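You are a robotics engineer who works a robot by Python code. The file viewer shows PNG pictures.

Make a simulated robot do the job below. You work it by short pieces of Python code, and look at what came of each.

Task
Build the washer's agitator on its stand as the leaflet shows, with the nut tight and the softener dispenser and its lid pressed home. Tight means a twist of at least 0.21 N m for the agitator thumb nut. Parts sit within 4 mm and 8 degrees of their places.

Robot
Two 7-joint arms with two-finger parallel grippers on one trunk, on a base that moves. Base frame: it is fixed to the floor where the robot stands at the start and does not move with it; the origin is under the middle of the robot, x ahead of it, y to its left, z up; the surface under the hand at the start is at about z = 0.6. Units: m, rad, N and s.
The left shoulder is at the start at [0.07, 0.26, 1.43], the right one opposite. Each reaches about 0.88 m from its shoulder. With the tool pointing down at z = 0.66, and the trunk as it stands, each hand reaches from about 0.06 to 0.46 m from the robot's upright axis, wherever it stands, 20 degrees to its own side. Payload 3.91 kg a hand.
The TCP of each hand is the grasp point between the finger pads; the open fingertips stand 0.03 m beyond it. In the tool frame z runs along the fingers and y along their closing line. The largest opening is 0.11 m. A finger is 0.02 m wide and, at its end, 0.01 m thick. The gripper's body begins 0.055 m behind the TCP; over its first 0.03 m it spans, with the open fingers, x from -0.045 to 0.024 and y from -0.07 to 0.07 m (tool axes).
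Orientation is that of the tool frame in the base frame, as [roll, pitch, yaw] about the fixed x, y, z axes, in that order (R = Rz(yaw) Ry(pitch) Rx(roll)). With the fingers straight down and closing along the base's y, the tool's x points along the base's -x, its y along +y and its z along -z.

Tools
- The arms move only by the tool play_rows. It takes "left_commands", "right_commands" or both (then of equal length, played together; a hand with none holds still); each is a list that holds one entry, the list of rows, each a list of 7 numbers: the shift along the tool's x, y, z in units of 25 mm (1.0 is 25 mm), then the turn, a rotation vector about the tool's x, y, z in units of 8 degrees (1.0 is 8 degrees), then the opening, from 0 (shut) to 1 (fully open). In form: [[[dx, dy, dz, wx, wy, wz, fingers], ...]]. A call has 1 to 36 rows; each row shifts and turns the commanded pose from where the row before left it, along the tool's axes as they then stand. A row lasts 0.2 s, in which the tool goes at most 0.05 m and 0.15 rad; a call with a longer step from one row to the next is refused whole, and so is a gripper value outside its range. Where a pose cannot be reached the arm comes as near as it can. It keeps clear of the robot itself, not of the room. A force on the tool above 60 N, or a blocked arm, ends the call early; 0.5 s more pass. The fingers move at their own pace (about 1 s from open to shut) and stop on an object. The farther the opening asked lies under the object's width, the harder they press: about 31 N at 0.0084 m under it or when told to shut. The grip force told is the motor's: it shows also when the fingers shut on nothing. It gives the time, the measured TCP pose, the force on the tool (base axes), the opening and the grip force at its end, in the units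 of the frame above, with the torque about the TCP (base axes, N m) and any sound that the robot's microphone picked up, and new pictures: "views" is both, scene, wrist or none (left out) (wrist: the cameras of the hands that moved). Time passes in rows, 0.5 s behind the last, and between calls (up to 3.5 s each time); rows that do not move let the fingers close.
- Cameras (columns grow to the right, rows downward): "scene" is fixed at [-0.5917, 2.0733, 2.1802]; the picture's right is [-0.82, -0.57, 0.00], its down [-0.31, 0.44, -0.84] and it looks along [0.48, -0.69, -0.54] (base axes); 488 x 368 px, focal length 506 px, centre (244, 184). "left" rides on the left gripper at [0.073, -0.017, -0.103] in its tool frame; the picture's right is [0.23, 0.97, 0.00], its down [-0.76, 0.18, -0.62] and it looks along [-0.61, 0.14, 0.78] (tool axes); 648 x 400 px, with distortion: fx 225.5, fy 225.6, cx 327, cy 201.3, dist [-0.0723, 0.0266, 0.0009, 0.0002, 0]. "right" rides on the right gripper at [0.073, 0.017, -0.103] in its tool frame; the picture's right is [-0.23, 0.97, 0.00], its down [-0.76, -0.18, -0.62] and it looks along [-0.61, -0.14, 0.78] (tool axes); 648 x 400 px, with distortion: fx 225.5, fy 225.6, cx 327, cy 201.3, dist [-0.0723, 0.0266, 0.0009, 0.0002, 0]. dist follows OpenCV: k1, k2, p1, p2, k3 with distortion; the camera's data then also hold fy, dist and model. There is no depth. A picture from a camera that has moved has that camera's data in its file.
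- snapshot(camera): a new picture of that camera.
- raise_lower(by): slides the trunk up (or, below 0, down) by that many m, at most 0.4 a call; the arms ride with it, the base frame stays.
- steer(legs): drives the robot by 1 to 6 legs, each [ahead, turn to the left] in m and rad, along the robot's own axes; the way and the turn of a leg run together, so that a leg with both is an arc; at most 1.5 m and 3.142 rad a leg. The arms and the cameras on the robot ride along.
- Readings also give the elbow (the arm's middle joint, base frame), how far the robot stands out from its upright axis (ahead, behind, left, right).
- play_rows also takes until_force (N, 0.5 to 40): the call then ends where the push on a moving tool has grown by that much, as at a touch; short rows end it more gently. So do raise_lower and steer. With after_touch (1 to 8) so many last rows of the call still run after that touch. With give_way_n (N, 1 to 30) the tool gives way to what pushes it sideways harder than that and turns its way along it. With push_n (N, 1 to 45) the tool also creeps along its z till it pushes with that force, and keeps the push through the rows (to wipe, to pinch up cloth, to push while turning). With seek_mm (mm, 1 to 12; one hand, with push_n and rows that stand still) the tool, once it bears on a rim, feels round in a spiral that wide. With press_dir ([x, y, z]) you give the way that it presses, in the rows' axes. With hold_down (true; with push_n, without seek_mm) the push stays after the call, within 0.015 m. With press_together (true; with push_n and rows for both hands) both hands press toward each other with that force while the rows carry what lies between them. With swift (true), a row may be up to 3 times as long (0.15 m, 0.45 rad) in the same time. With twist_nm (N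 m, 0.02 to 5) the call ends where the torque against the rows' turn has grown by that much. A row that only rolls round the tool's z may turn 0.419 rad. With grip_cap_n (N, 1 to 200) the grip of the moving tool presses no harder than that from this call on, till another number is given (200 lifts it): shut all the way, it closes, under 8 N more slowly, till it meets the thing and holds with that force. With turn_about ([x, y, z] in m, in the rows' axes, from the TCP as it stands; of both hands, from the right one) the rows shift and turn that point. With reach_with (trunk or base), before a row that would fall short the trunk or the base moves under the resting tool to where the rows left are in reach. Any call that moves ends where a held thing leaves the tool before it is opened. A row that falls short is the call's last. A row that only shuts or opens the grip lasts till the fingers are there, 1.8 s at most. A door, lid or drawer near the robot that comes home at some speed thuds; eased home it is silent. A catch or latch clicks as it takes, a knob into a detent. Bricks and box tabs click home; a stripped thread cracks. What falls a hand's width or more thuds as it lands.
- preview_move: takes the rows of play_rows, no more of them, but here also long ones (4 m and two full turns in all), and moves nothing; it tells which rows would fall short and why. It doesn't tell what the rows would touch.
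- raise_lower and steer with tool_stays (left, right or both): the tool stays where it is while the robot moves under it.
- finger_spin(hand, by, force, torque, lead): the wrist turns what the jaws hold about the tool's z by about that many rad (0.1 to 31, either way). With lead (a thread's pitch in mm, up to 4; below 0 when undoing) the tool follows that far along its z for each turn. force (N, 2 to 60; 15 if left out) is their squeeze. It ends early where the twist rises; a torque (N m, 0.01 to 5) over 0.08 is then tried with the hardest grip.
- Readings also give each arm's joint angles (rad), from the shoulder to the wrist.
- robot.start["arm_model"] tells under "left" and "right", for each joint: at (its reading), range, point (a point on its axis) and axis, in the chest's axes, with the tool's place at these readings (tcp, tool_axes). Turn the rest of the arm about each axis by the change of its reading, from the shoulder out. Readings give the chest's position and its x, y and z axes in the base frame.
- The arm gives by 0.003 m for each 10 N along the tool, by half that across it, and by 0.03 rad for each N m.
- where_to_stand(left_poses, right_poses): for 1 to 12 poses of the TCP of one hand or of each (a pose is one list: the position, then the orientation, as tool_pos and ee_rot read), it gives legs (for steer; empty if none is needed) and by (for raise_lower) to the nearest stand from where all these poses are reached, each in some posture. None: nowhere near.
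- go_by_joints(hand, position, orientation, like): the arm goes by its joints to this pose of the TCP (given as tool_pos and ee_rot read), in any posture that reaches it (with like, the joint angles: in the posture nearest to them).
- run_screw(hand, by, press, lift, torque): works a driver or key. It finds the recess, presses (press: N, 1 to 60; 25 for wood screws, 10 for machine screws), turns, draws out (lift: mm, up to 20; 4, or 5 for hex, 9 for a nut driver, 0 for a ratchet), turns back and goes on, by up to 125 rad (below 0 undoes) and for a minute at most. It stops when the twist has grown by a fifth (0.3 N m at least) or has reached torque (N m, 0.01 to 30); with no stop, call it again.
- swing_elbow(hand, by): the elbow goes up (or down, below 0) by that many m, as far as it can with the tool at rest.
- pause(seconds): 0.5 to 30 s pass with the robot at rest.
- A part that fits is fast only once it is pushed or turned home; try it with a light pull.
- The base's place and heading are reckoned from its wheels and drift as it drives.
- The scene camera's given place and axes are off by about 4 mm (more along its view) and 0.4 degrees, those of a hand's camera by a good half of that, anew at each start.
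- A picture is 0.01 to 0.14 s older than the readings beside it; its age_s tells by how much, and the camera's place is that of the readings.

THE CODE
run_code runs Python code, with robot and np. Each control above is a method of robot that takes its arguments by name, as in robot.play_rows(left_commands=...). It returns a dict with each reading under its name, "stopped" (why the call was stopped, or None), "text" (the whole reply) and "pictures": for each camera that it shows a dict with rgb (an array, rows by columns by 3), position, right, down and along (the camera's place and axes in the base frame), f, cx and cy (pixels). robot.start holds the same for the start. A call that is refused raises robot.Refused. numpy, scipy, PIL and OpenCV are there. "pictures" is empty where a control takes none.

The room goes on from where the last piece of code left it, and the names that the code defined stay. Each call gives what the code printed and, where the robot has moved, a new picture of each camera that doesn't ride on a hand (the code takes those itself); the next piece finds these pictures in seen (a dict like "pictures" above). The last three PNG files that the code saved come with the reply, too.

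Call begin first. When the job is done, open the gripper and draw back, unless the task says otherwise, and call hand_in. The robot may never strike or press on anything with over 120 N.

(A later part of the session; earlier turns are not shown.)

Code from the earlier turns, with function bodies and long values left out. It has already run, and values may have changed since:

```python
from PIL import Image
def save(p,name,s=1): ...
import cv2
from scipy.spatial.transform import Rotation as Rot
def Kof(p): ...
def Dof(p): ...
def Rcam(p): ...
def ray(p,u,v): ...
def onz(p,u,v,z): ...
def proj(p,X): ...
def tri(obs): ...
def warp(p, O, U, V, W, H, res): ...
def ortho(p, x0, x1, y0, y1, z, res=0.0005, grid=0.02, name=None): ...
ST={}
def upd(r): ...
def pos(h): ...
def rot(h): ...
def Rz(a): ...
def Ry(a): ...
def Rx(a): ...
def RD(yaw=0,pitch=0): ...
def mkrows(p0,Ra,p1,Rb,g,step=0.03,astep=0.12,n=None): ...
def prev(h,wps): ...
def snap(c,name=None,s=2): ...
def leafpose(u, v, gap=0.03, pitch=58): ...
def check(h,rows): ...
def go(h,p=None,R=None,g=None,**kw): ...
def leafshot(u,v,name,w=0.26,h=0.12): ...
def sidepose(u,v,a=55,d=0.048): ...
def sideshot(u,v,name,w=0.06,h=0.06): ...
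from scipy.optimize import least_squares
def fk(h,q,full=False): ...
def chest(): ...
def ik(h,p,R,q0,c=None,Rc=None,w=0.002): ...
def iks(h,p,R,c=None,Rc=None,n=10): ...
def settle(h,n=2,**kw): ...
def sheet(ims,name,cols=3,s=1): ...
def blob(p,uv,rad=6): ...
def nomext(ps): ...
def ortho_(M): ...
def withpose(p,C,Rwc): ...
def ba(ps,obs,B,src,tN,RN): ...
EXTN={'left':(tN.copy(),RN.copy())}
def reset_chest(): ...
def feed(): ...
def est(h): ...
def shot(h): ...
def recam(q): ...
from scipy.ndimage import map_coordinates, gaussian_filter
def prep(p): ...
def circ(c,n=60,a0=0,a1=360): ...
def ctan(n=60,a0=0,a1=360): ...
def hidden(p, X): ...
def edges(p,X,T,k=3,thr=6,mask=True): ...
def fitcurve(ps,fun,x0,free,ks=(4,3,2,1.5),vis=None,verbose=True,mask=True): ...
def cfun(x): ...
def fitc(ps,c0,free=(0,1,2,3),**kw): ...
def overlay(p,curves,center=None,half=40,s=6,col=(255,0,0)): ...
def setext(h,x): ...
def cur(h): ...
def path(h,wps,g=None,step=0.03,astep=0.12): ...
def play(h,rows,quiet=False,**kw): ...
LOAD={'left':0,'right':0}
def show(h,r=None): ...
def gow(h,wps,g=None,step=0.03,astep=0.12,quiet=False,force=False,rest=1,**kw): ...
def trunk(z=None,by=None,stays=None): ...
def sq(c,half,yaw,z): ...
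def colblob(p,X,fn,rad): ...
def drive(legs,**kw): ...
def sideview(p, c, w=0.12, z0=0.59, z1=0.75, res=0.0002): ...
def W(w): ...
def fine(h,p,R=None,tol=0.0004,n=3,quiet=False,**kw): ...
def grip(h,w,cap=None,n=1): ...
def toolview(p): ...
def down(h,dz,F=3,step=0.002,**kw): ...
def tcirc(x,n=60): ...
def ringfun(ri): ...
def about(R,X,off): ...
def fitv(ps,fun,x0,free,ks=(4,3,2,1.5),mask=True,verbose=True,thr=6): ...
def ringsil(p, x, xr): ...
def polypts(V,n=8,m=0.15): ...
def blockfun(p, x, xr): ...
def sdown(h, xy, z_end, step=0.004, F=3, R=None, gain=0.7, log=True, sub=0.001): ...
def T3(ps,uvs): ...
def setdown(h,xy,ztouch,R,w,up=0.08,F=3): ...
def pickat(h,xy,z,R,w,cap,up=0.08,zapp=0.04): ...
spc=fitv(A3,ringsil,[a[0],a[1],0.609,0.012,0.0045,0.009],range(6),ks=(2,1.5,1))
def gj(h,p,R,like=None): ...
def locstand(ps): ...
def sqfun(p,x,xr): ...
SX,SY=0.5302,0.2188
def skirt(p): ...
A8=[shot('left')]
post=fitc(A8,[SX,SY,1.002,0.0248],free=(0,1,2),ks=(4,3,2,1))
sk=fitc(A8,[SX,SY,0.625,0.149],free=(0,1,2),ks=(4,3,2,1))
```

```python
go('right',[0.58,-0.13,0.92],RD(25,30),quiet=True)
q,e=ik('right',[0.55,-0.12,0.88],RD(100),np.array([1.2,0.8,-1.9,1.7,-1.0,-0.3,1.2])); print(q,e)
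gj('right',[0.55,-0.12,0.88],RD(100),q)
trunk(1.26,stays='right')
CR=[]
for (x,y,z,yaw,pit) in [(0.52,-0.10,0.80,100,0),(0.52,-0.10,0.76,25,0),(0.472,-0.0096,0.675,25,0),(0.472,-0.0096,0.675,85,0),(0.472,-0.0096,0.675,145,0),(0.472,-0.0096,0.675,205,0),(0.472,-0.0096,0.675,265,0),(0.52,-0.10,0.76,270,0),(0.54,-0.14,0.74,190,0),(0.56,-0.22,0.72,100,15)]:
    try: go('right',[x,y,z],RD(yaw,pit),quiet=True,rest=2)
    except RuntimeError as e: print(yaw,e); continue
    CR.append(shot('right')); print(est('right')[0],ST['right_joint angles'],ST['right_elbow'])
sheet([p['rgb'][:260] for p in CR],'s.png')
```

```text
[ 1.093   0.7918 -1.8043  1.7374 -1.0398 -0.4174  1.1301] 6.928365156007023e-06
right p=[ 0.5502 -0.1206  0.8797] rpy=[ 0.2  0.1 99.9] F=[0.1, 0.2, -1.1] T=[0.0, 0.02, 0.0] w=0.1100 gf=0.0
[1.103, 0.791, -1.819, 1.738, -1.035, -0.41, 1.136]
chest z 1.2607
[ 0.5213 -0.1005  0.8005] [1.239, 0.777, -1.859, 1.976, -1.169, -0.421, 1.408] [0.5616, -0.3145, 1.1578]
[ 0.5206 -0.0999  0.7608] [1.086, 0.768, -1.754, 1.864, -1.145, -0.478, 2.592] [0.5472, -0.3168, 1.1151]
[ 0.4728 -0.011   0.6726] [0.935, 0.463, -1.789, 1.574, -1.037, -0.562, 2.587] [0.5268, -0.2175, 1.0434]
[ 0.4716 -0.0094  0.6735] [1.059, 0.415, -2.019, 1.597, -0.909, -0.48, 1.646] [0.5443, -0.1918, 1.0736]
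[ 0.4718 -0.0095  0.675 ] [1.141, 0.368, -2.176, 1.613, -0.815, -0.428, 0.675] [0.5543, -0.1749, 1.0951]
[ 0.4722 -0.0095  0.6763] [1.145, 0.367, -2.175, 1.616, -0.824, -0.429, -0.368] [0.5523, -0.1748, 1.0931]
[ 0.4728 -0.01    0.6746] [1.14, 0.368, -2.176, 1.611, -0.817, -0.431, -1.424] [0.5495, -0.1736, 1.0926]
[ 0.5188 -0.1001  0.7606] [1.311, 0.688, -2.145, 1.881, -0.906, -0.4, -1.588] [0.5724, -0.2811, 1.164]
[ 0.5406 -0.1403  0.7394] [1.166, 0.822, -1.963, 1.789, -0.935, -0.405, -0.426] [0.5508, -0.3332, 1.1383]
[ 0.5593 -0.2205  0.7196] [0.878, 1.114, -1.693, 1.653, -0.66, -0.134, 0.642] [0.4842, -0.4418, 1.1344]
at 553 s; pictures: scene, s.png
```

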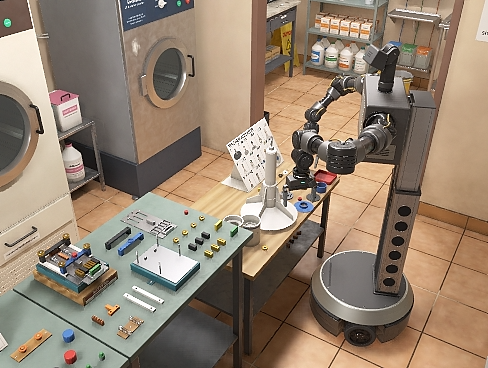

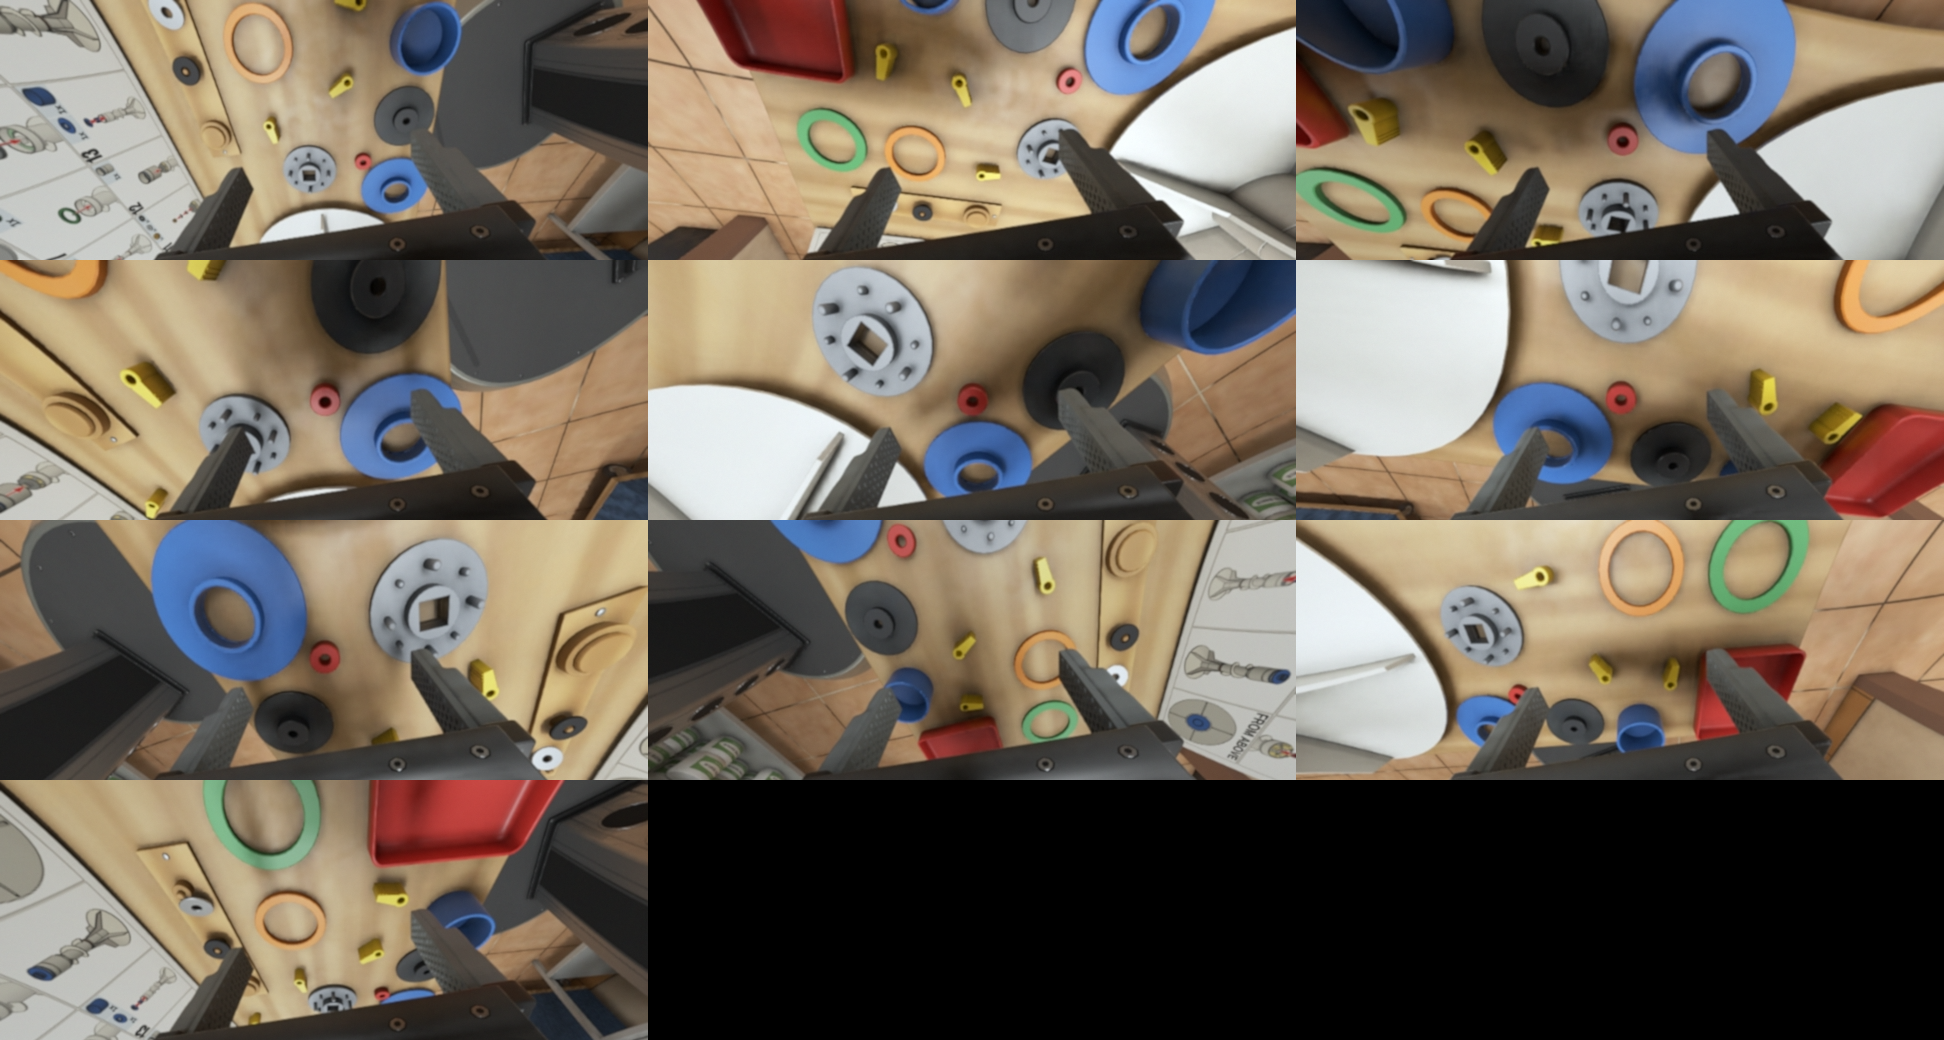

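```python
OBJ={'spc':spc.copy(),'green':np.array([0.592,-0.265,0.605,0.040,0.029,0.005]),'orange':np.array([0.591,-0.163,0.605,0.037,0.028,0.005]),'cap':np.array([0.4203,-0.0712,0.603,0.04,-1,0.003]),'lid':np.array([0.418,0.0417,0.606,0.054,-1,0.002])}
def calib(h,ps,OBJ,x0,ks=(5,4,3,2,1.5,1)):
    names=list(OBJ); xe=np.array(x0,float); ob=np.array([OBJ[n] for n in names]); dv=np.zeros((len(ps),3))
    fr=[(i,j) for i in range(len(names)) for j in range(6) if not(j==4 and ob[i,4]<0) and not(j==5)]
    t0,Rn=EXTN[h]
    def cams(xe,dv): return [withpose(p,p['tp']+d+p['tR']@(t0+xe[:3]),p['tR']@Rot.from_rotvec(xe[3:]).as_matrix()@Rn) for p,d in zip(ps,dv)]
    for p in ps: prep(p)
    for k in ks:
        cs=cams(xe,dv); obr=ob.copy(); E={}
        for a,p in enumerate(cs):
            for i in range(len(names)):
                X,T=ringsil(p,ob[i],obr[i]); e,n,ok=edges(p,X,T,k)
                if ok.sum()>15: E[a,i]=(e[ok],n[ok],ok,X[:,2]<ob[i][2]-1e-6)
        def unp(y):
            o=ob.copy()
            for m,(i,j) in enumerate(fr): o[i,j]=y[6+m]
            return y[:6],o,y[6+len(fr):].reshape(-1,3)
        U=circ([0,0,0,1])
        def f(y):
            xe_,o,dv_=unp(y); c2=cams(xe_,dv_); out=[]
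            for (a,i),(e,n,ok,low) in E.items():
                X=np.concatenate([U*o[i][j] for j in (3,4) if obr[i][j]>0])+o[i][:3]; X[low,2]-=o[i][5]
                out.append(((proj(c2[a],X[ok])-e)*n).sum(1))
            return np.r_[np.concatenate(out),np.repeat(dv_.ravel()/0.0004*0.25,12),np.repeat(np.r_[xe_[:3]/0.003,xe_[3:]/0.005]*0.25,12)]
        s=least_squares(f,np.r_[xe,[ob[i,j] for i,j in fr],dv.ravel()],loss='cauchy',f_scale=max(0.4,0.2*k),x_scale=1e-3,max_nfev=12)
        xe,ob,dv=unp(s.x); print(k,xe,np.median(np.abs(s.fun)).round(2),len(s.fun))
    print(ob); print((dv*1000).round(1).T)
    return xe,{n:o for n,o in zip(names,ob)}
XR,OBJ=calib('right',CR,OBJ,np.zeros(6))
setext('right',XR); CR=[recam(p) for p in CR]
sheet([overlay(CR[i],[ringsil(CR[i],o,o)[0] for o in OBJ.values()],center=[0.52,-0.08,0.6],half=130,s=2.5) for i in (0,1,4,8)],'s.png',cols=2)
```

```text
5 [-0.001   0.0011 -0.0003  0.0026 -0.0068 -0.0024] 0.44 3233
4 [-0.0012  0.0008  0.0002  0.0012 -0.007  -0.0027] 0.31 3326
3 [-0.0013  0.0007  0.0009  0.0009 -0.0063 -0.0027] 0.27 3299
2 [-0.0014  0.0006  0.0005  0.0006 -0.0055 -0.0029] 0.24 3238
1.5 [-0.0015  0.0005  0.0003  0.0006 -0.0052 -0.0029] 0.23 3139
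1 [-0.0015  0.0005  0.0006  0.0005 -0.0054 -0.0033] 0.19 2951
[[ 0.4725 -0.0086  0.6155  0.01    0.0065  0.0111]
 [ 0.5966 -0.2637  0.6045  0.0417  0.0288  0.005 ]
 [ 0.5942 -0.1605  0.609   0.0367  0.0301  0.005 ]
 [ 0.4197 -0.0699  0.6024  0.0401 -1.      0.003 ]
 [ 0.4189  0.0433  0.6064  0.0537 -1.      0.002 ]]
[[-0.1 -0.1  0.   0.3  0.1 -0.1 -0.3  0.3 -0.1  0.1]
 [ 0.  -0.2  1.6  0.  -0.1  0.3 -0.1  0.2 -0.7  0. ]
 [-0.2 -0.4 -0.1  0.1 -0.1 -0.3  0.1  0.7  0.1  0.4]]
Traceback (most recent call last):
  File "code74", line 32, in <module>
    sheet([overlay(CR[i],[ringsil(CR[i],o,o)[0] for o in OBJ.values()],center=[0.52,-0.08,0.6],half=130,s=2.5) for i in (0,1,4,8)],'s.png',cols=2)
           ~~~~~~~^^^^^^^^^^^^^^^^^^^^^^^^^^^^^^^^^^^^^^^^^^^^^^^^^^^^^^^^^^^^^^^^^^^^^^^^^^^^^^^^^^^^^^^^^^^^
  File "code24", line 51, in overlay
    for a in proj(p,X): cv2.circle(im,(int(round((a[0]-u0)*s)),int(round((a[1]-v0)*s))),1,col,-1)
                        ~~~~~~~~~~^^^^^^^^^^^^^^^^^^^^^^^^^^^^^^^^^^^^^^^^^^^^^^^^^^^^^^^^^^^^^^^
cv2.error: OpenCV(4.12.0) :-1: error: (-5:Bad argument) in function 'circle'
> Overload resolution failed:
>  - Can't parse 'center'. Sequence item with index 1 has a wrong type
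>  - Can't parse 'center'. Sequence item with index 1 has a wrong type
at 553 s; pictures: none, as the robot has not moved
```

```python
def overlay(p,curves,center=None,half=40,s=6,col=(255,0,0)):
    if center is None: center=np.concatenate(curves).mean(0)
    u,v=proj(p,center)[0]; u0,v0=u-half,v-half
    M=np.array([[s,0,-s*u0],[0,s,-s*v0]],float); im=cv2.warpAffine(np.asarray(p['rgb']).astype(np.uint8),M,(int(2*half*s),int(2*half*s)),flags=cv2.INTER_CUBIC)
    for X in curves:
        for a in proj(p,X):
            if np.abs(a).max()<3000: cv2.circle(im,(int(round((a[0]-u0)*s)),int(round((a[1]-v0)*s))),1,col,-1)
    return im
sheet([overlay(CR[i],[ringsil(CR[i],OBJ['spc'],OBJ['spc'])[0]],half=24,s=7,col=(0,255,255)) for i in (2,3,4,5,6)]+[overlay(CR[i],[ringsil(CR[i],OBJ['orange'],OBJ['orange'])[0]],half=56,s=3,col=(0,0,255)) for i in (0,1,2,8,9)]+[overlay(CR[i],[ringsil(CR[i],OBJ['green'],OBJ['green'])[0]],half=56,s=3) for i in (1,2,7,8,9)],'s.png',cols=5)
```

```text
at 553 s; pictures: s.png
```

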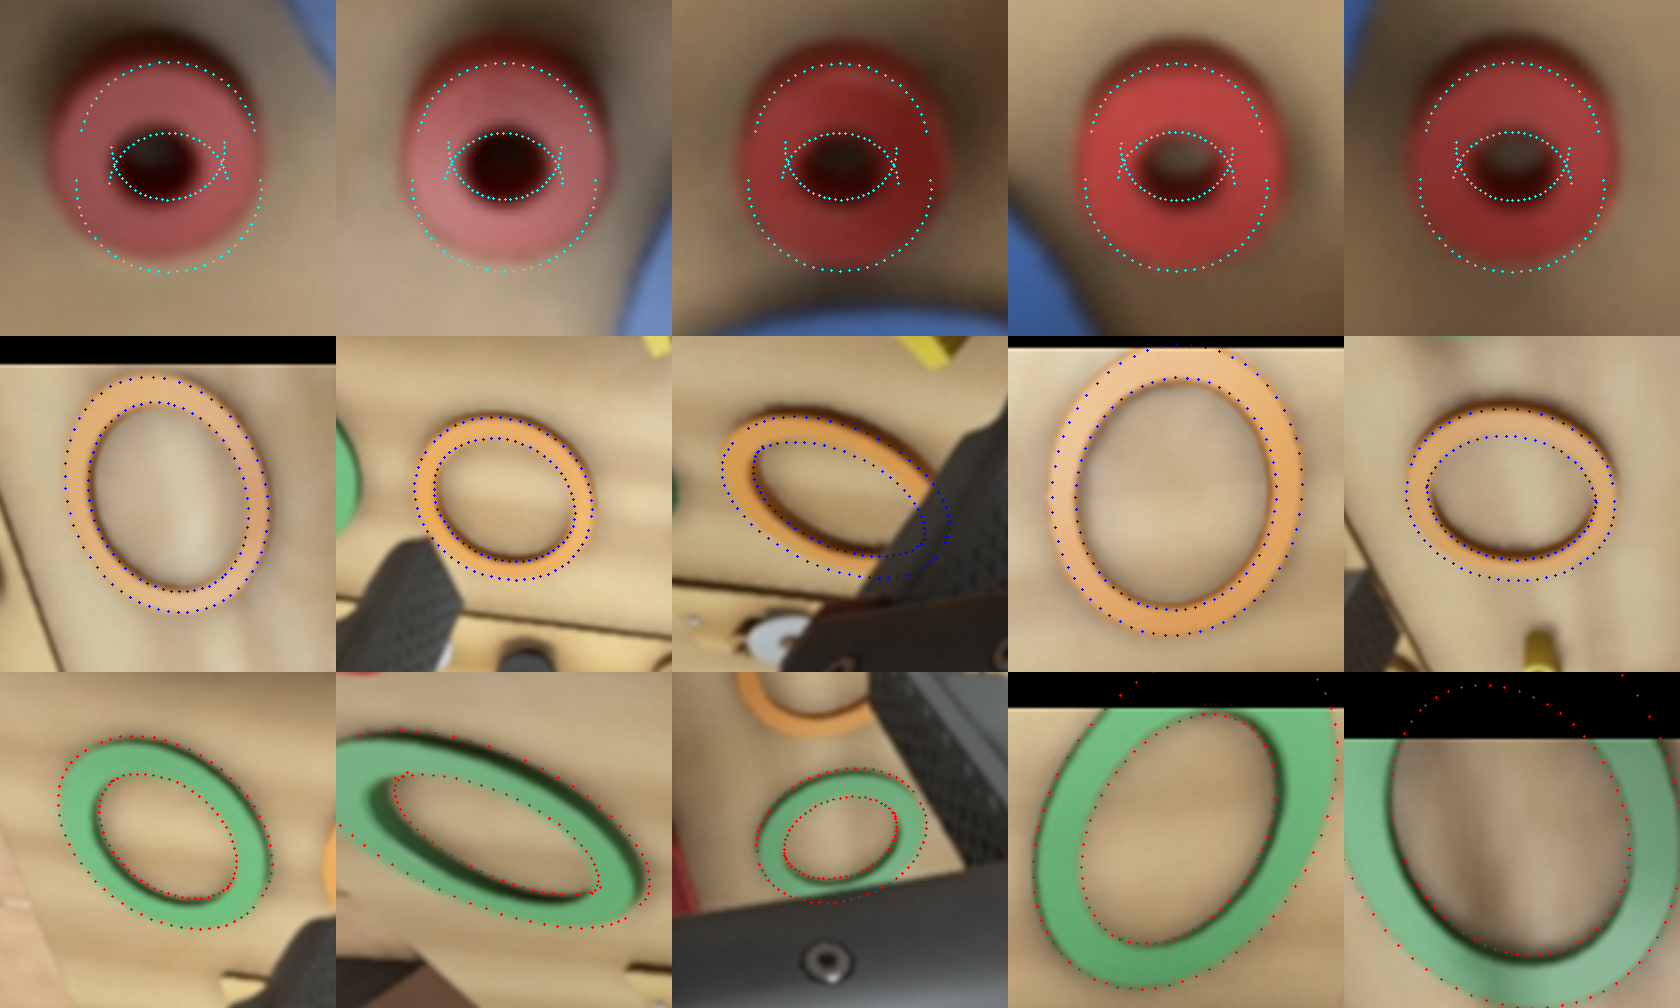

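```python
def dblob(p,X,r,search=3):
    if hidden(p,circ(list(X)+[r*1.6],12)).any(): return None
    uv=proj(p,X)[0]; g=np.asarray(p['rgb']).astype(float)[...,0]
    c=uv.copy()
    for it in range(4):
        E=proj(p,circ(list(X)+[r*(1.9 if it==0 else 1.55)],24))-uv+c
        m=np.zeros(g.shape,np.uint8); cv2.fillPoly(m,[np.round(E*16).astype(np.int32)],1,shift=4); m=m>0
        rim=map_coordinates(g,[E[:,1],E[:,0]],order=1); hi=np.median(rim); lo=g[m].min()
        if hi-lo<15: return None
        w=np.clip((hi-g[m])/(hi-lo)-0.25,0,0.3); yy,xx=np.nonzero(m); c=np.array([(w*xx).sum(),(w*yy).sum()])/w.sum()
    return c
PT0=[(np.array([0.4725,-0.0086,0.611]),0.0047),(np.array([0.4197,-0.070,0.615]),0.0045),(onz(CR[1],958-648,82,0.622),0.0035),(onz(CR[1],884-648,52,0.622),0.0035),(onz(CR[8],1543-1296,576-520,0.622),0.0035)]
OB=[]
for i,p in enumerate(CR):
    for j,(X,r) in enumerate(PT0):
        d=dblob(p,X,r)
        if d is not None: OB.append((i,j,d))
def ba2(h,ps,obs,B,zsd=0.0005,dsd=0.0004):
    t0,Rn=EXTN[h]; B=np.array(B); n=len(B)
    def f(x):
        dv=x[6+3*n:].reshape(-1,3); Bx=x[6:6+3*n].reshape(-1,3)
        cs=[withpose(p,p['tp']+d+p['tR']@(t0+x[:3]),p['tR']@Rot.from_rotvec(x[3:6]).as_matrix()@Rn) for p,d in zip(ps,dv)]
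        return np.r_[np.concatenate([proj(cs[i],Bx[j])[0]-d for i,j,d in obs]),x[:3]/0.003*0.3,x[3:6]/0.005*0.3,(Bx[:,2]-B[:,2])/zsd*0.3,dv.ravel()/dsd*0.3]
    s=least_squares(f,np.r_[np.zeros(6),B.ravel(),np.zeros(3*len(ps))],x_scale=1e-3,loss='soft_l1',f_scale=0.4)
    print(np.median(np.abs(s.fun[:2*len(obs)])),s.x[:6]); print(s.x[6:6+3*n].reshape(-1,3)); print((s.x[6+3*n:].reshape(-1,3)*1000).round(1).T)
    print(np.sqrt(np.diag(np.linalg.inv(s.jac.T@s.jac)))[:6]*0.3); return s
s=ba2('right',CR,OB,[x for x,r in PT0]); print(len(OB))
print([(o[0],o[1],r.round(1).tolist()) for o,r in zip(OB,s.fun[:2*len(OB)].reshape(-1,2))])
```

```text
0.08727611701205262 [-0.0017  0.0008 -0.0009  0.0014 -0.0047 -0.0047]
[[ 0.4723 -0.0089  0.6114]
 [ 0.4202 -0.0703  0.6158]
 [ 0.4964 -0.12    0.6215]
 [ 0.485  -0.1931  0.6218]
 [ 0.5968 -0.0738  0.6216]]
[[-0.2 -0.  -0.2  0.3  0.2  0.1 -0.2  0.2 -0.1  0.1]
 [ 0.  -0.4  1.1 -0.2 -0.   0.4 -0.1  0.  -0.7  0.3]
 [-0.1 -0.2  0.   0.1 -0.1 -0.1  0.2 -0.3  0.1  0.4]]
[0.0006 0.0005 0.0007 0.0021 0.0022 0.0023]
30
[(0, 0, [-0.0, -0.1]), (0, 2, [0.1, 0.1]), (0, 4, [0.1, -0.1]), (1, 0, [-0.3, -0.0]), (1, 2, [0.1, 0.1]), (1, 3, [-0.1, -0.1]), (1, 4, [0.2, -0.1]), (2, 0, [-0.0, 0.0]), (2, 1, [0.4, -0.2]), (2, 2, [-0.1, -0.1]), (2, 3, [-0.0, 0.3]), (3, 0, [0.0, 0.1]), (3, 1, [-0.1, -0.1]), (3, 4, [-0.0, -0.0]), (4, 0, [-0.0, -0.1]), (5, 0, [0.0, -0.2]), (5, 1, [-0.2, 0.1]), (6, 0, [-0.3, -0.0]), (6, 1, [0.2, 0.2]), (7, 0, [-0.2, -0.0]), (7, 1, [0.7, -0.0]), (7, 2, [0.0, 0.1]), (7, 3, [-0.5, -2.5]), (7, 4, [0.1, 0.1]), (8, 1, [0.1, 0.0]), (8, 2, [-0.1, -0.1]), (8, 3, [0.3, 0.1]), (8, 4, [-0.0, 0.0]), (9, 2, [-0.0, 0.1]), (9, 4, [-0.0, 0.2])]
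at 553 s; pictures: none, as the robot has not moved
```

```python
XR=s.x[:6].copy(); setext('right',XR); CR=[recam(p) for p in CR]
go('right',[0.594,-0.161,0.68],RD(100),quiet=True,rest=2); B1=[shot('right')]
go('right',[0.594,-0.161,0.68],RD(190),quiet=True,rest=2); B1.append(shot('right'))
org=fitv(B1+[CR[9],CR[1]],ringsil,[0.594,-0.161,0.605,0.037,0.0287,0.005],range(6),ks=(2,1.5,1))
sheet([overlay(p,[ringsil(p,org,org)[0]],half=70,s=5,col=(0,0,255)) for p in B1],'s.png')
c,Rc=chest()
for d in [-30,-10]:
  Rl=RD(180+d,-90)
  for z in [1.0,0.81]:
    for q in iks('left',about(Rl,[SX,SY,z],[0,0,0.015]),Rl,np.array([c[0],c[1],1.33]),Rc): print(d,z,q.round(2),(Rc@fk('left',q,True)[2][3]+[c[0],c[1],1.33]).round(2))
```

```text
fit [ 0.5943 -0.1609  0.6077  0.0379  0.0294  0.0077] n 419 med 0.31 inl 0.71
-30 1.0 [ 0.68  0.54 -1.47  1.75  0.37 -0.06 -2.37] [0.12 0.51 1.07]
-30 0.81 [ 0.55  0.24 -1.69  0.9   0.7   0.43 -2.14] [0.15 0.4  1.01]
-30 0.81 [ 0.28 -0.1   0.14  0.71 -1.08  0.18  2.56] [0.13 0.29 0.98]
-10 1.0 [ 0.69  0.41 -1.7   1.8   0.9  -0.4  -2.57] [0.15 0.47 1.05]
-10 1.0 [-0.08 -0.31 -0.02  1.82 -0.62 -0.32  2.98] [0.04 0.16 0.97]
-10 0.81 [ 0.06 -0.23  0.08  1.03 -0.69  0.25  2.65] [0.08 0.21 0.96]
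-10 0.81 [ 0.44  0.16 -1.63  0.96  0.9   0.13 -2.26] [0.13 0.36 0.99]
at 558 s; pictures: scene, s.png
```

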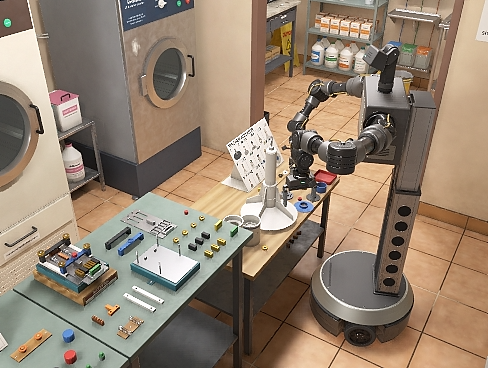

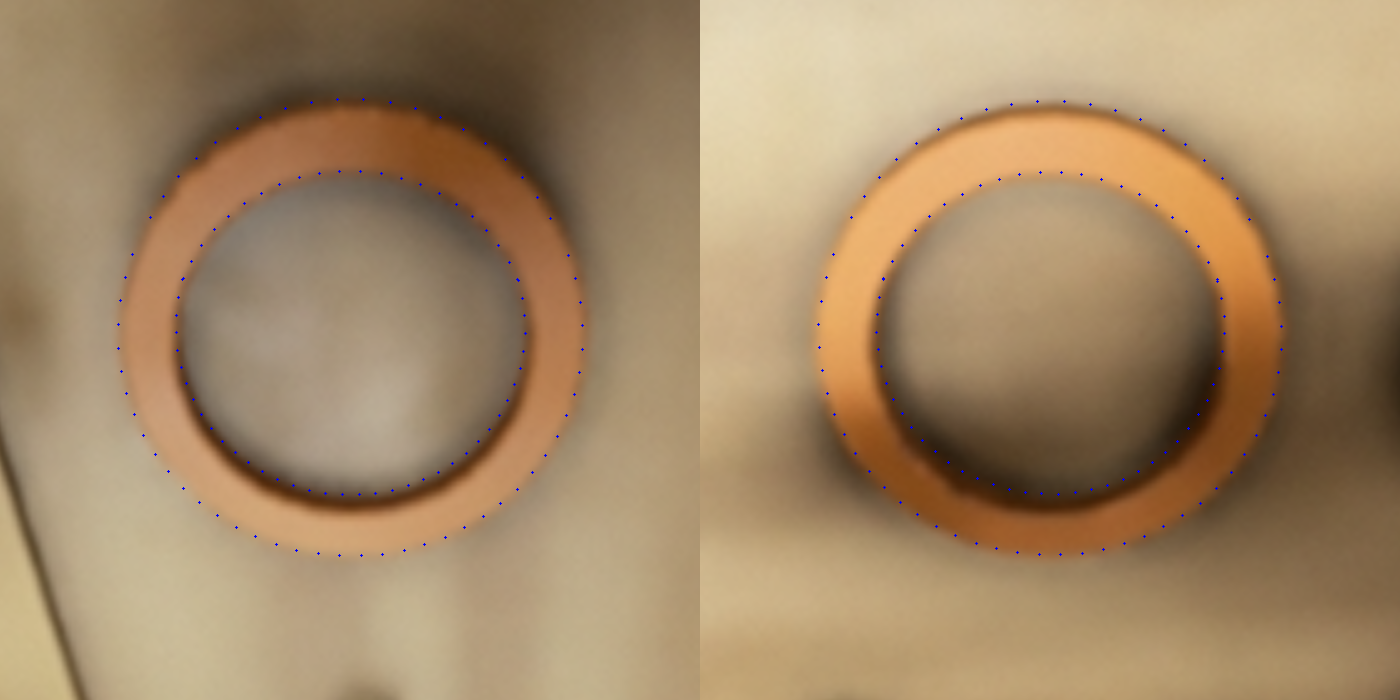

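```python
def picklow(h,xy,R,w,cap,ztouch=0.630,up=0.08,lift=0.0006):
    go(h,[xy[0],xy[1],ztouch+0.04],R,g=W(w),quiet=True,rest=2)
    fine(h,[xy[0],xy[1],ztouch+0.028],R,tol=0.0008,quiet=True)
    r=go(h,[xy[0],xy[1],ztouch+0.005],R,step=0.004,until_force=4,rest=0,quiet=True)
    assert not r['stopped']
    fine(h,[xy[0],xy[1],ztouch+0.003],R,tol=0.0006,quiet=True)
    r=down(h,0.006,2,0.0006,quiet=True)
    go(h,cur(h)[0]+[0,0,lift],None,quiet=True); show(h)
    grip(h,0,cap=cap); zg=est(h)[0][2]
    if up: go(h,cur(h)[0]+[0,0,up],None,step=0.012)
    return zg
Rg=RD(135)
zg=picklow('right',org[:2],Rg,0.09,14,up=0.10)
pt=toolview(shot('right')); oh=fitv([pt],ringsil,[0,0,0.606-zg,0.038,0.0294,0.006],(0,1,2),ks=(3,2,1),mask=False)
Image.fromarray(overlay(pt,[ringsil(pt,oh,oh)[0]],half=90,s=4,col=(0,0,255))).save('s.png')
```

```text
right p=[ 0.5943 -0.1601  0.6304] rpy=[ -0.1  -0.  135.1] F=[-0.6, 0.3, 0.4] T=[-0.02, -0.01, 0.01] w=0.0899 gf=0.0 STOP:stopped in row 6 (right hand): the force on the tool changed by as much as was asked; the commanded pose now lies on the row's line, as far along as the tool got | stopped in row 6 (right hand): the force on the tool changed by as much as was asked; the commanded pose now lies on the row's line, as far along as the tool got
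right p=[ 0.5947 -0.16    0.6312] rpy=[ -0.1  -0.  135.1] F=[0.2, 0.0, 0.1] T=[0.0, -0.03, -0.01] w=0.0899 gf=0.0
right p=[ 0.595  -0.1601  0.6311] rpy=[ -0.1   0.  135.1] F=[-0.4, -0.4, 0.7] T=[0.0, 0.02, 0.0] w=0.0751 gf=11.5
right p=[ 0.5949 -0.1605  0.7312] rpy=[ -0.1   0.  135.1] F=[0.5, -0.4, -1.1] T=[-0.02, -0.03, -0.02] w=0.0749 gf=11.5
fit [ 0.0013  0.     -0.0235  0.038   0.0294  0.006 ] n 114 med 0.26 inl 0.74
at 570 s; pictures: scene, s.png
```

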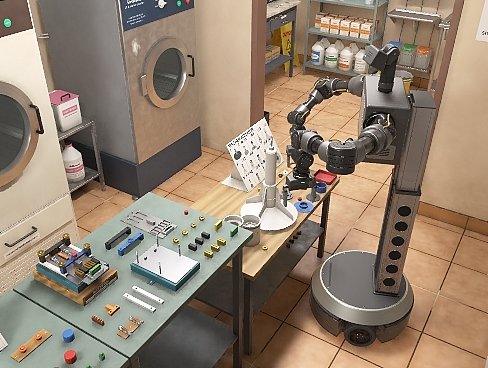

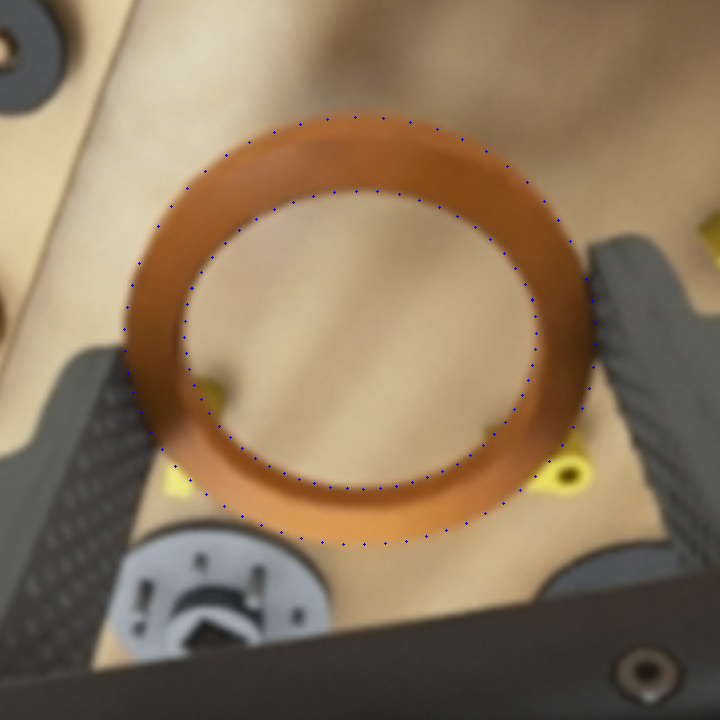

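```python
trunk(1.36)
Rl=RD(150,-90); print(Rl)
gow('left',[([0.25,0.45,1.10],RD(-120)),([0.28,0.42,1.08],RD(-210,-20))],quiet=True)
gow('left',[(about(Rl,[SX,SY,1.0],[0,0,0.16]),Rl)])
print(ST['left_joint angles'],ST['left_elbow'])
p=shot('left'); save(p,'a.png',2)
```

```text
chest z 1.3574
[[ 0.    -0.5    0.866]
 [-0.    -0.866 -0.5  ]
 [ 1.     0.    -0.   ]]
left p=[0.3916 0.2985 1.0005] rpy=[-103.8   89.7   46.4] F=[-0.3, -0.4, 1.1] T=[-0.03, 0.01, -0.03] w=0.1094 gf=0.0
[0.677, 0.843, -1.782, 1.908, 0.663, 0.117, -2.386] [0.0345, 0.5717, 1.1422]
at 580 s; pictures: scene, a.png
```

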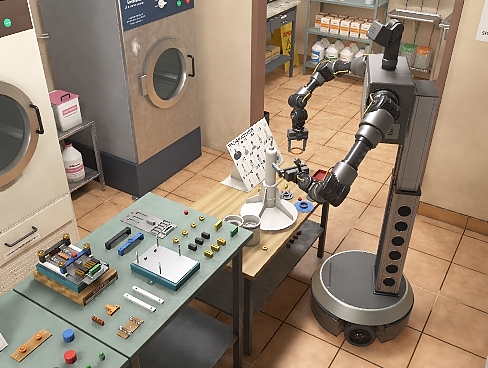

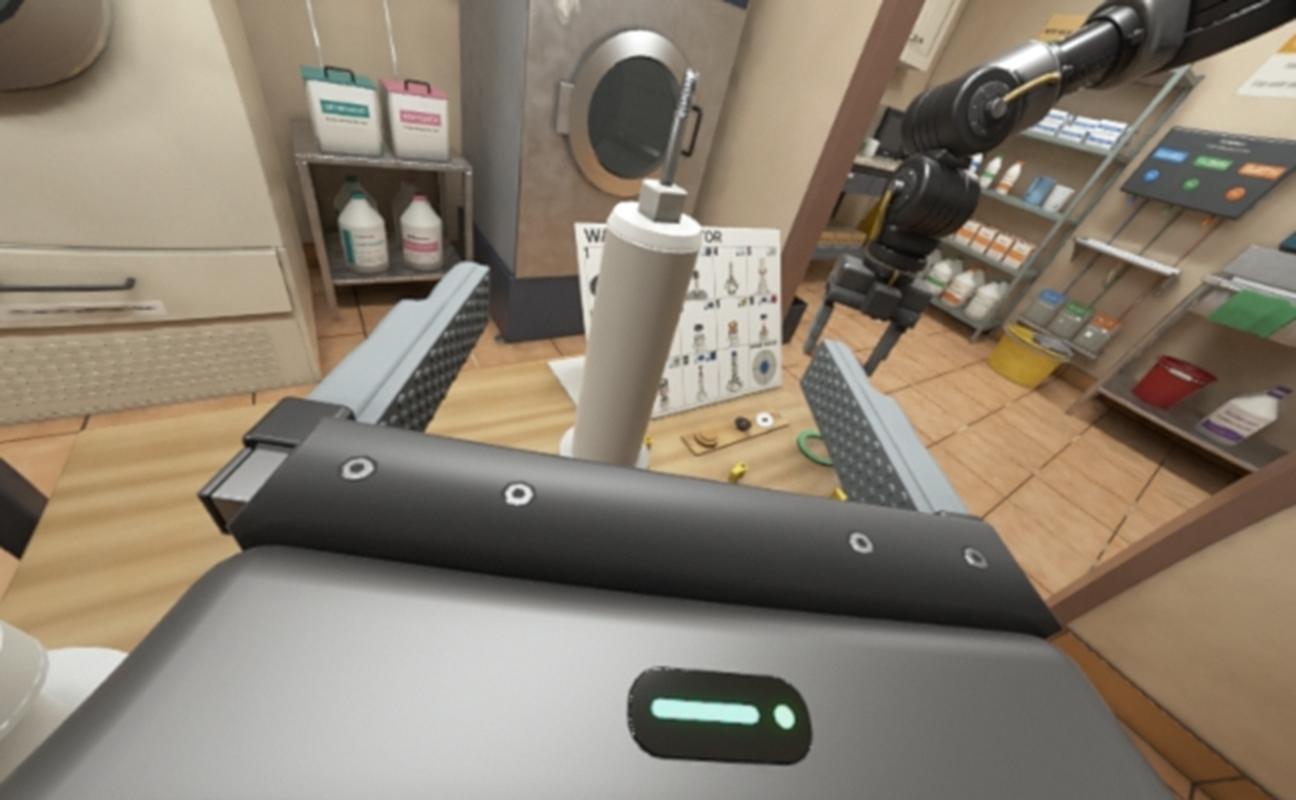

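```python
Rr_=RD(60)
gow('right',[([0.58,-0.05,1.00],RD(90)),([0.56,0.05,1.14],Rr_),([SX,SY,1.135],Rr_)])
print(ST['right_joint angles'],ST['right_elbow'])
fine('right',[SX,SY,1.12],Rr_)
pr=shot('right'); pl=shot('left')
post=fitc([pr,pl],[SX,SY,1.0015,0.0248],free=(0,1,2),ks=(4,3,2,1))
sheet([overlay(pr,[circ(post)],half=75,s=5),overlay(pl,[circ(post)],half=75,s=5)],'s.png')
```

```text
right p=[0.5303 0.2193 1.1338] rpy=[ 0.1  0.1 60. ] F=[0.1, 1.1, -0.7] T=[0.02, 0.01, 0.01] w=0.0749 gf=11.8
[1.864, -0.038, -1.937, 1.426, -1.237, 0.347, 2.424] [0.5266, -0.0131, 1.457]
right p=[0.5308 0.2182 1.1207] rpy=[ 0.1  0.2 60. ] F=[0.2, -0.4, 0.1] T=[-0.01, -0.01, -0.02] w=0.0749 gf=12.0
fit [0.5304 0.2181 0.9997 0.0248] n 90 med 0.32 inl 0.61
at 587 s; pictures: scene, s.png
```

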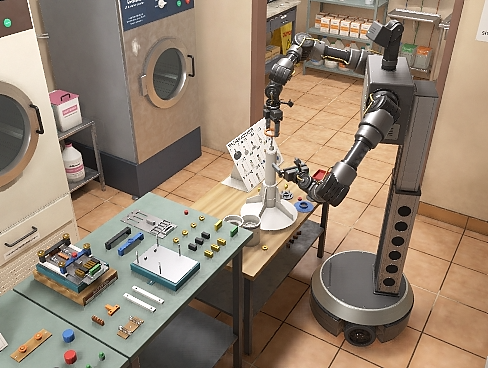

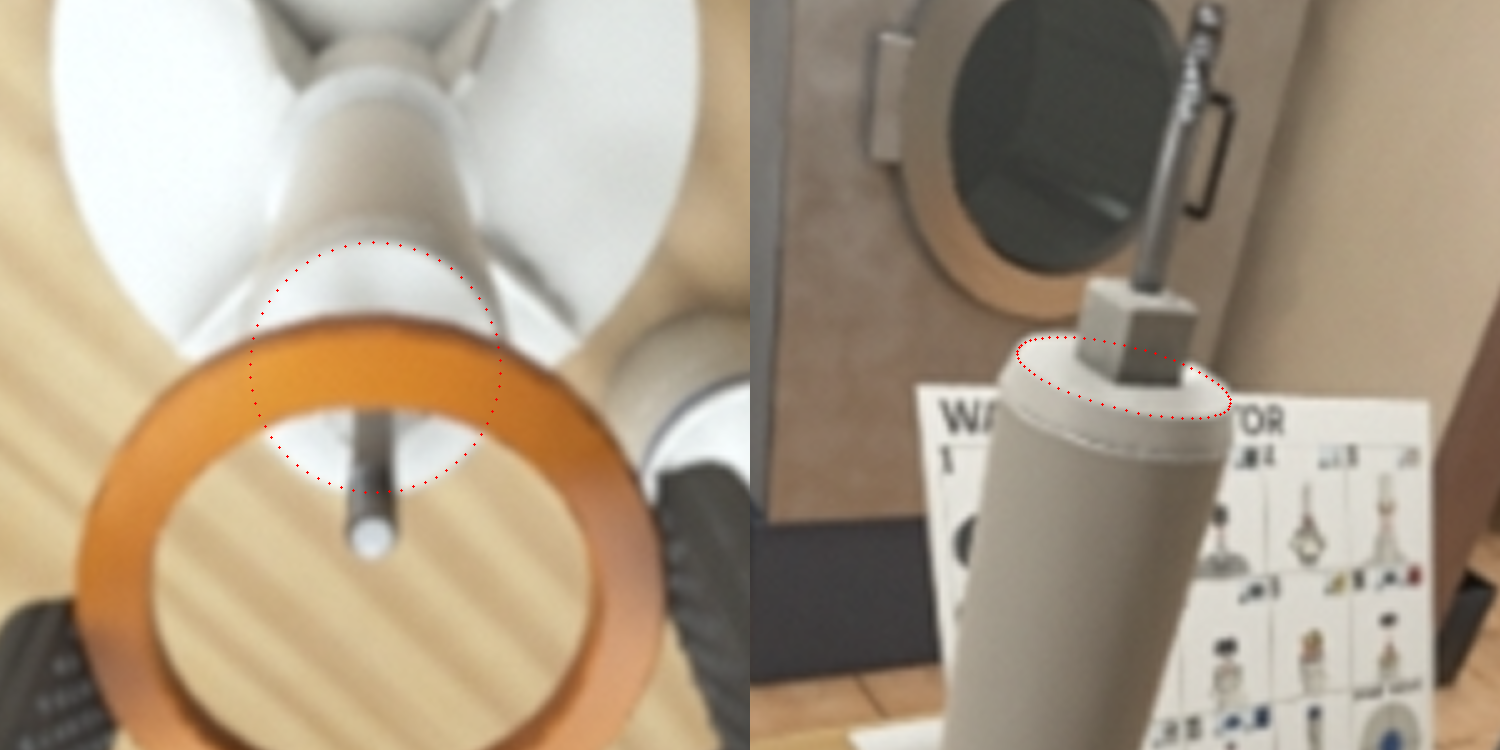

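```python
PX=np.array([0.5304,0.2185])
tx=PX-0.0015*np.array([0.5,0.866])
go('right',[*tx,1.045],Rr_,step=0.006,until_force=3,rest=0,quiet=True)
fine('right',[*tx,1.038],Rr_)
r=down('right',0.015,2,0.001)
go('left',about(Rl,[*PX,0.996],[0,0,0.085]),Rl,g=W(0.10),step=0.015,rest=2)
pr=shot('right'); pl=shot('left')
sheet([pr['rgb'][:260],pl['rgb'][:260]],'s.png',cols=1,s=2)
```

```text
right p=[0.53   0.2174 1.0378] rpy=[ 0.1  0.2 60.1] F=[0.3, -0.7, 0.1] T=[0.01, 0.0, -0.02] w=0.0749 gf=11.2
right p=[0.5308 0.2178 1.0233] rpy=[ 0.1  0.2 60. ] F=[-0.1, 0.3, 0.0] T=[0.01, -0.02, 0.0] w=0.0749 gf=11.5
left p=[0.4573 0.2622 0.9969] rpy=[-107.2   89.7   43. ] F=[0.1, 0.6, 0.1] T=[0.01, 0.0, 0.0] w=0.1006 gf=0.1
at 597 s; pictures: scene, s.png
```

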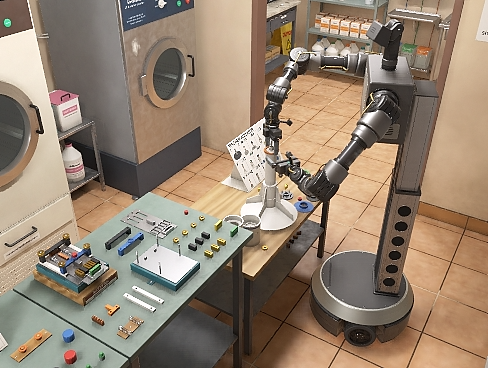

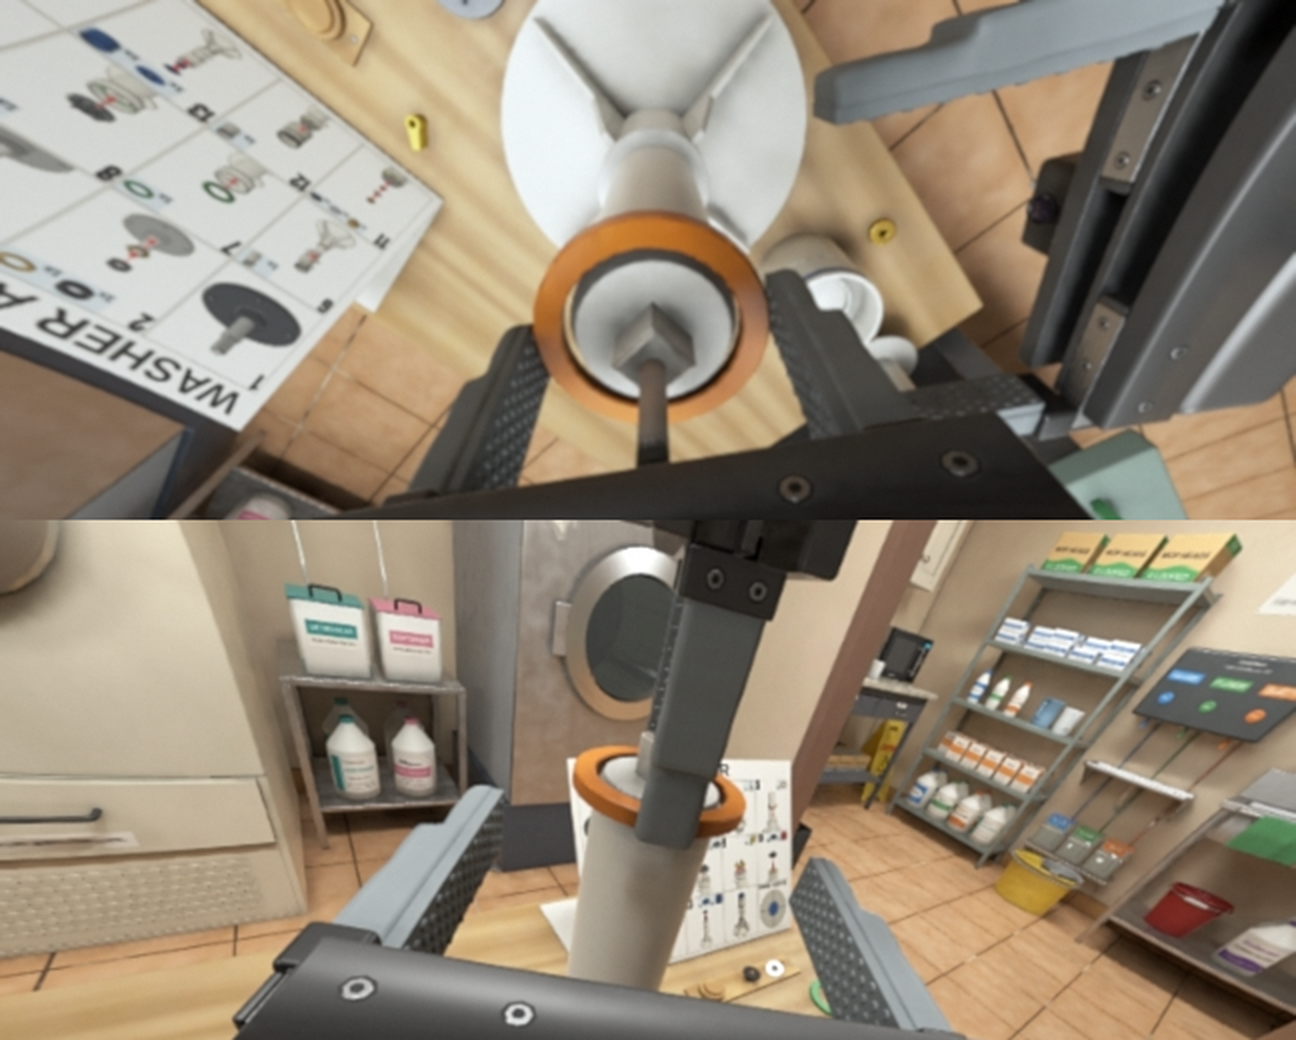

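```python
tl=about(Rl,[PX[0]+0.0005,PX[1]+0.0003,0.999],[0,0,0.02])
r=go('left',tl,Rl,step=0.004,until_force=3,rest=0)
assert not r['stopped']
fine('left',tl,Rl)
grip('left',0,cap=10)
pr=shot('right'); pl=shot('left')
sheet([pr['rgb'][:260],pl['rgb'][:260]],'s.png',cols=1,s=2); show('right')
```

```text
left p=[0.5117 0.2287 1.0008] rpy=[  50.3   89.6 -159.5] F=[-0.1, 0.2, -0.3] T=[0.0, 0.04, -0.01] w=0.1006 gf=0.1
left p=[0.5137 0.2284 1.    ] rpy=[130.   89.8 -80.1] F=[0.0, 0.4, 0.7] T=[-0.01, -0.02, -0.02] w=0.1006 gf=0.0
left p=[0.5139 0.2274 1.0002] rpy=[-126.3   89.7   23.5] F=[-0.7, -1.0, 1.4] T=[0.0, -0.02, 0.0] w=0.0749 gf=9.0
right p=[0.5301 0.2172 1.0229] rpy=[ 0.1  0.2 60. ] F=[1.2, 0.4, -0.9] T=[-0.04, -0.01, -0.02] w=0.0749 gf=11.1
at 606 s; pictures: scene, s.png
```

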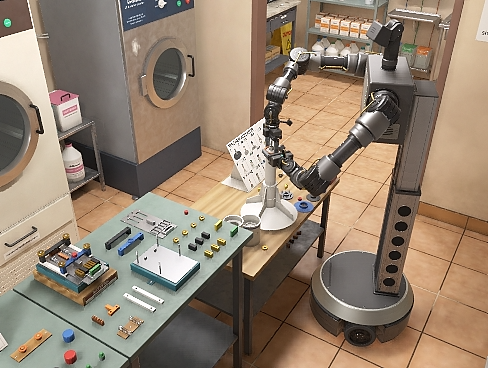

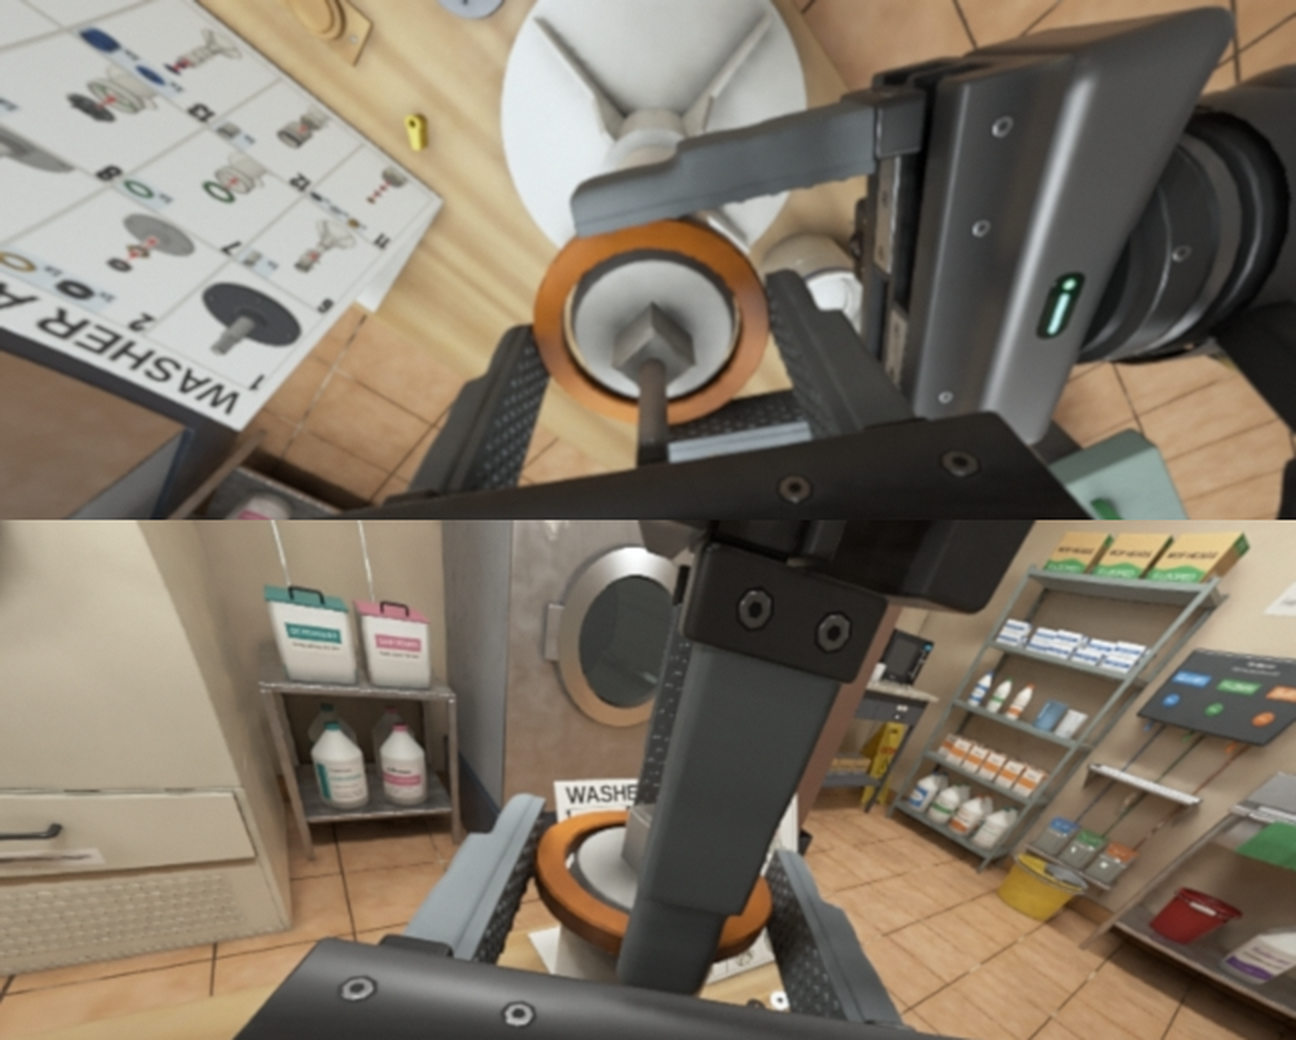

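```python
grip('right',0.085)
go('right',cur('right')[0]+[0,0,0.11],None,step=0.01,quiet=True)
go('right',[0.56,0.05,1.14],RD(80),quiet=True)
ok,t=check('left',path('left',[(tl-[0,0,0.19],Rl)])); print(t)
r=go('left',tl-[0,0,0.02],Rl,step=0.002,until_force=3,rest=0)
if not r['stopped']:
    r=sdown('left',tl[:2],0.822,step=0.02,F=3,R=Rl,gain=0.4,sub=0.004)
pl=shot('left'); save(pl,'a.png',2)
```

```text
right p=[0.5301 0.2173 1.0227] rpy=[-0.2 -0.3 60. ] F=[-0.3, -0.2, 0.5] T=[-0.03, 0.04, 0.02] w=0.0849 gf=0.0
every row is in reach
left p=[0.5138 0.2287 0.978 ] rpy=[-145.7   89.8    4.2] F=[-0.1, -0.1, 0.5] T=[-0.01, 0.0, -0.01] w=0.0749 gf=8.6
[ -0.6   0.7 958.5] [ -0.4   0.6 938.4] [  0.3   0.6 918.4] [ -0.5   0.4 897.9] [  0.4  -0.6 879.1] [  0.1   0.  859.2] [ -0.5  -0.5 838.8] [ -0.1   0.1 822.4] 
left p=[0.5135 0.2289 0.8224] rpy=[  44.7   89.7 -165.3] F=[-0.2, -1.0, 1.3] T=[0.01, 0.03, -0.01] w=0.0749 gf=8.9
at 626 s; pictures: scene, a.png
```

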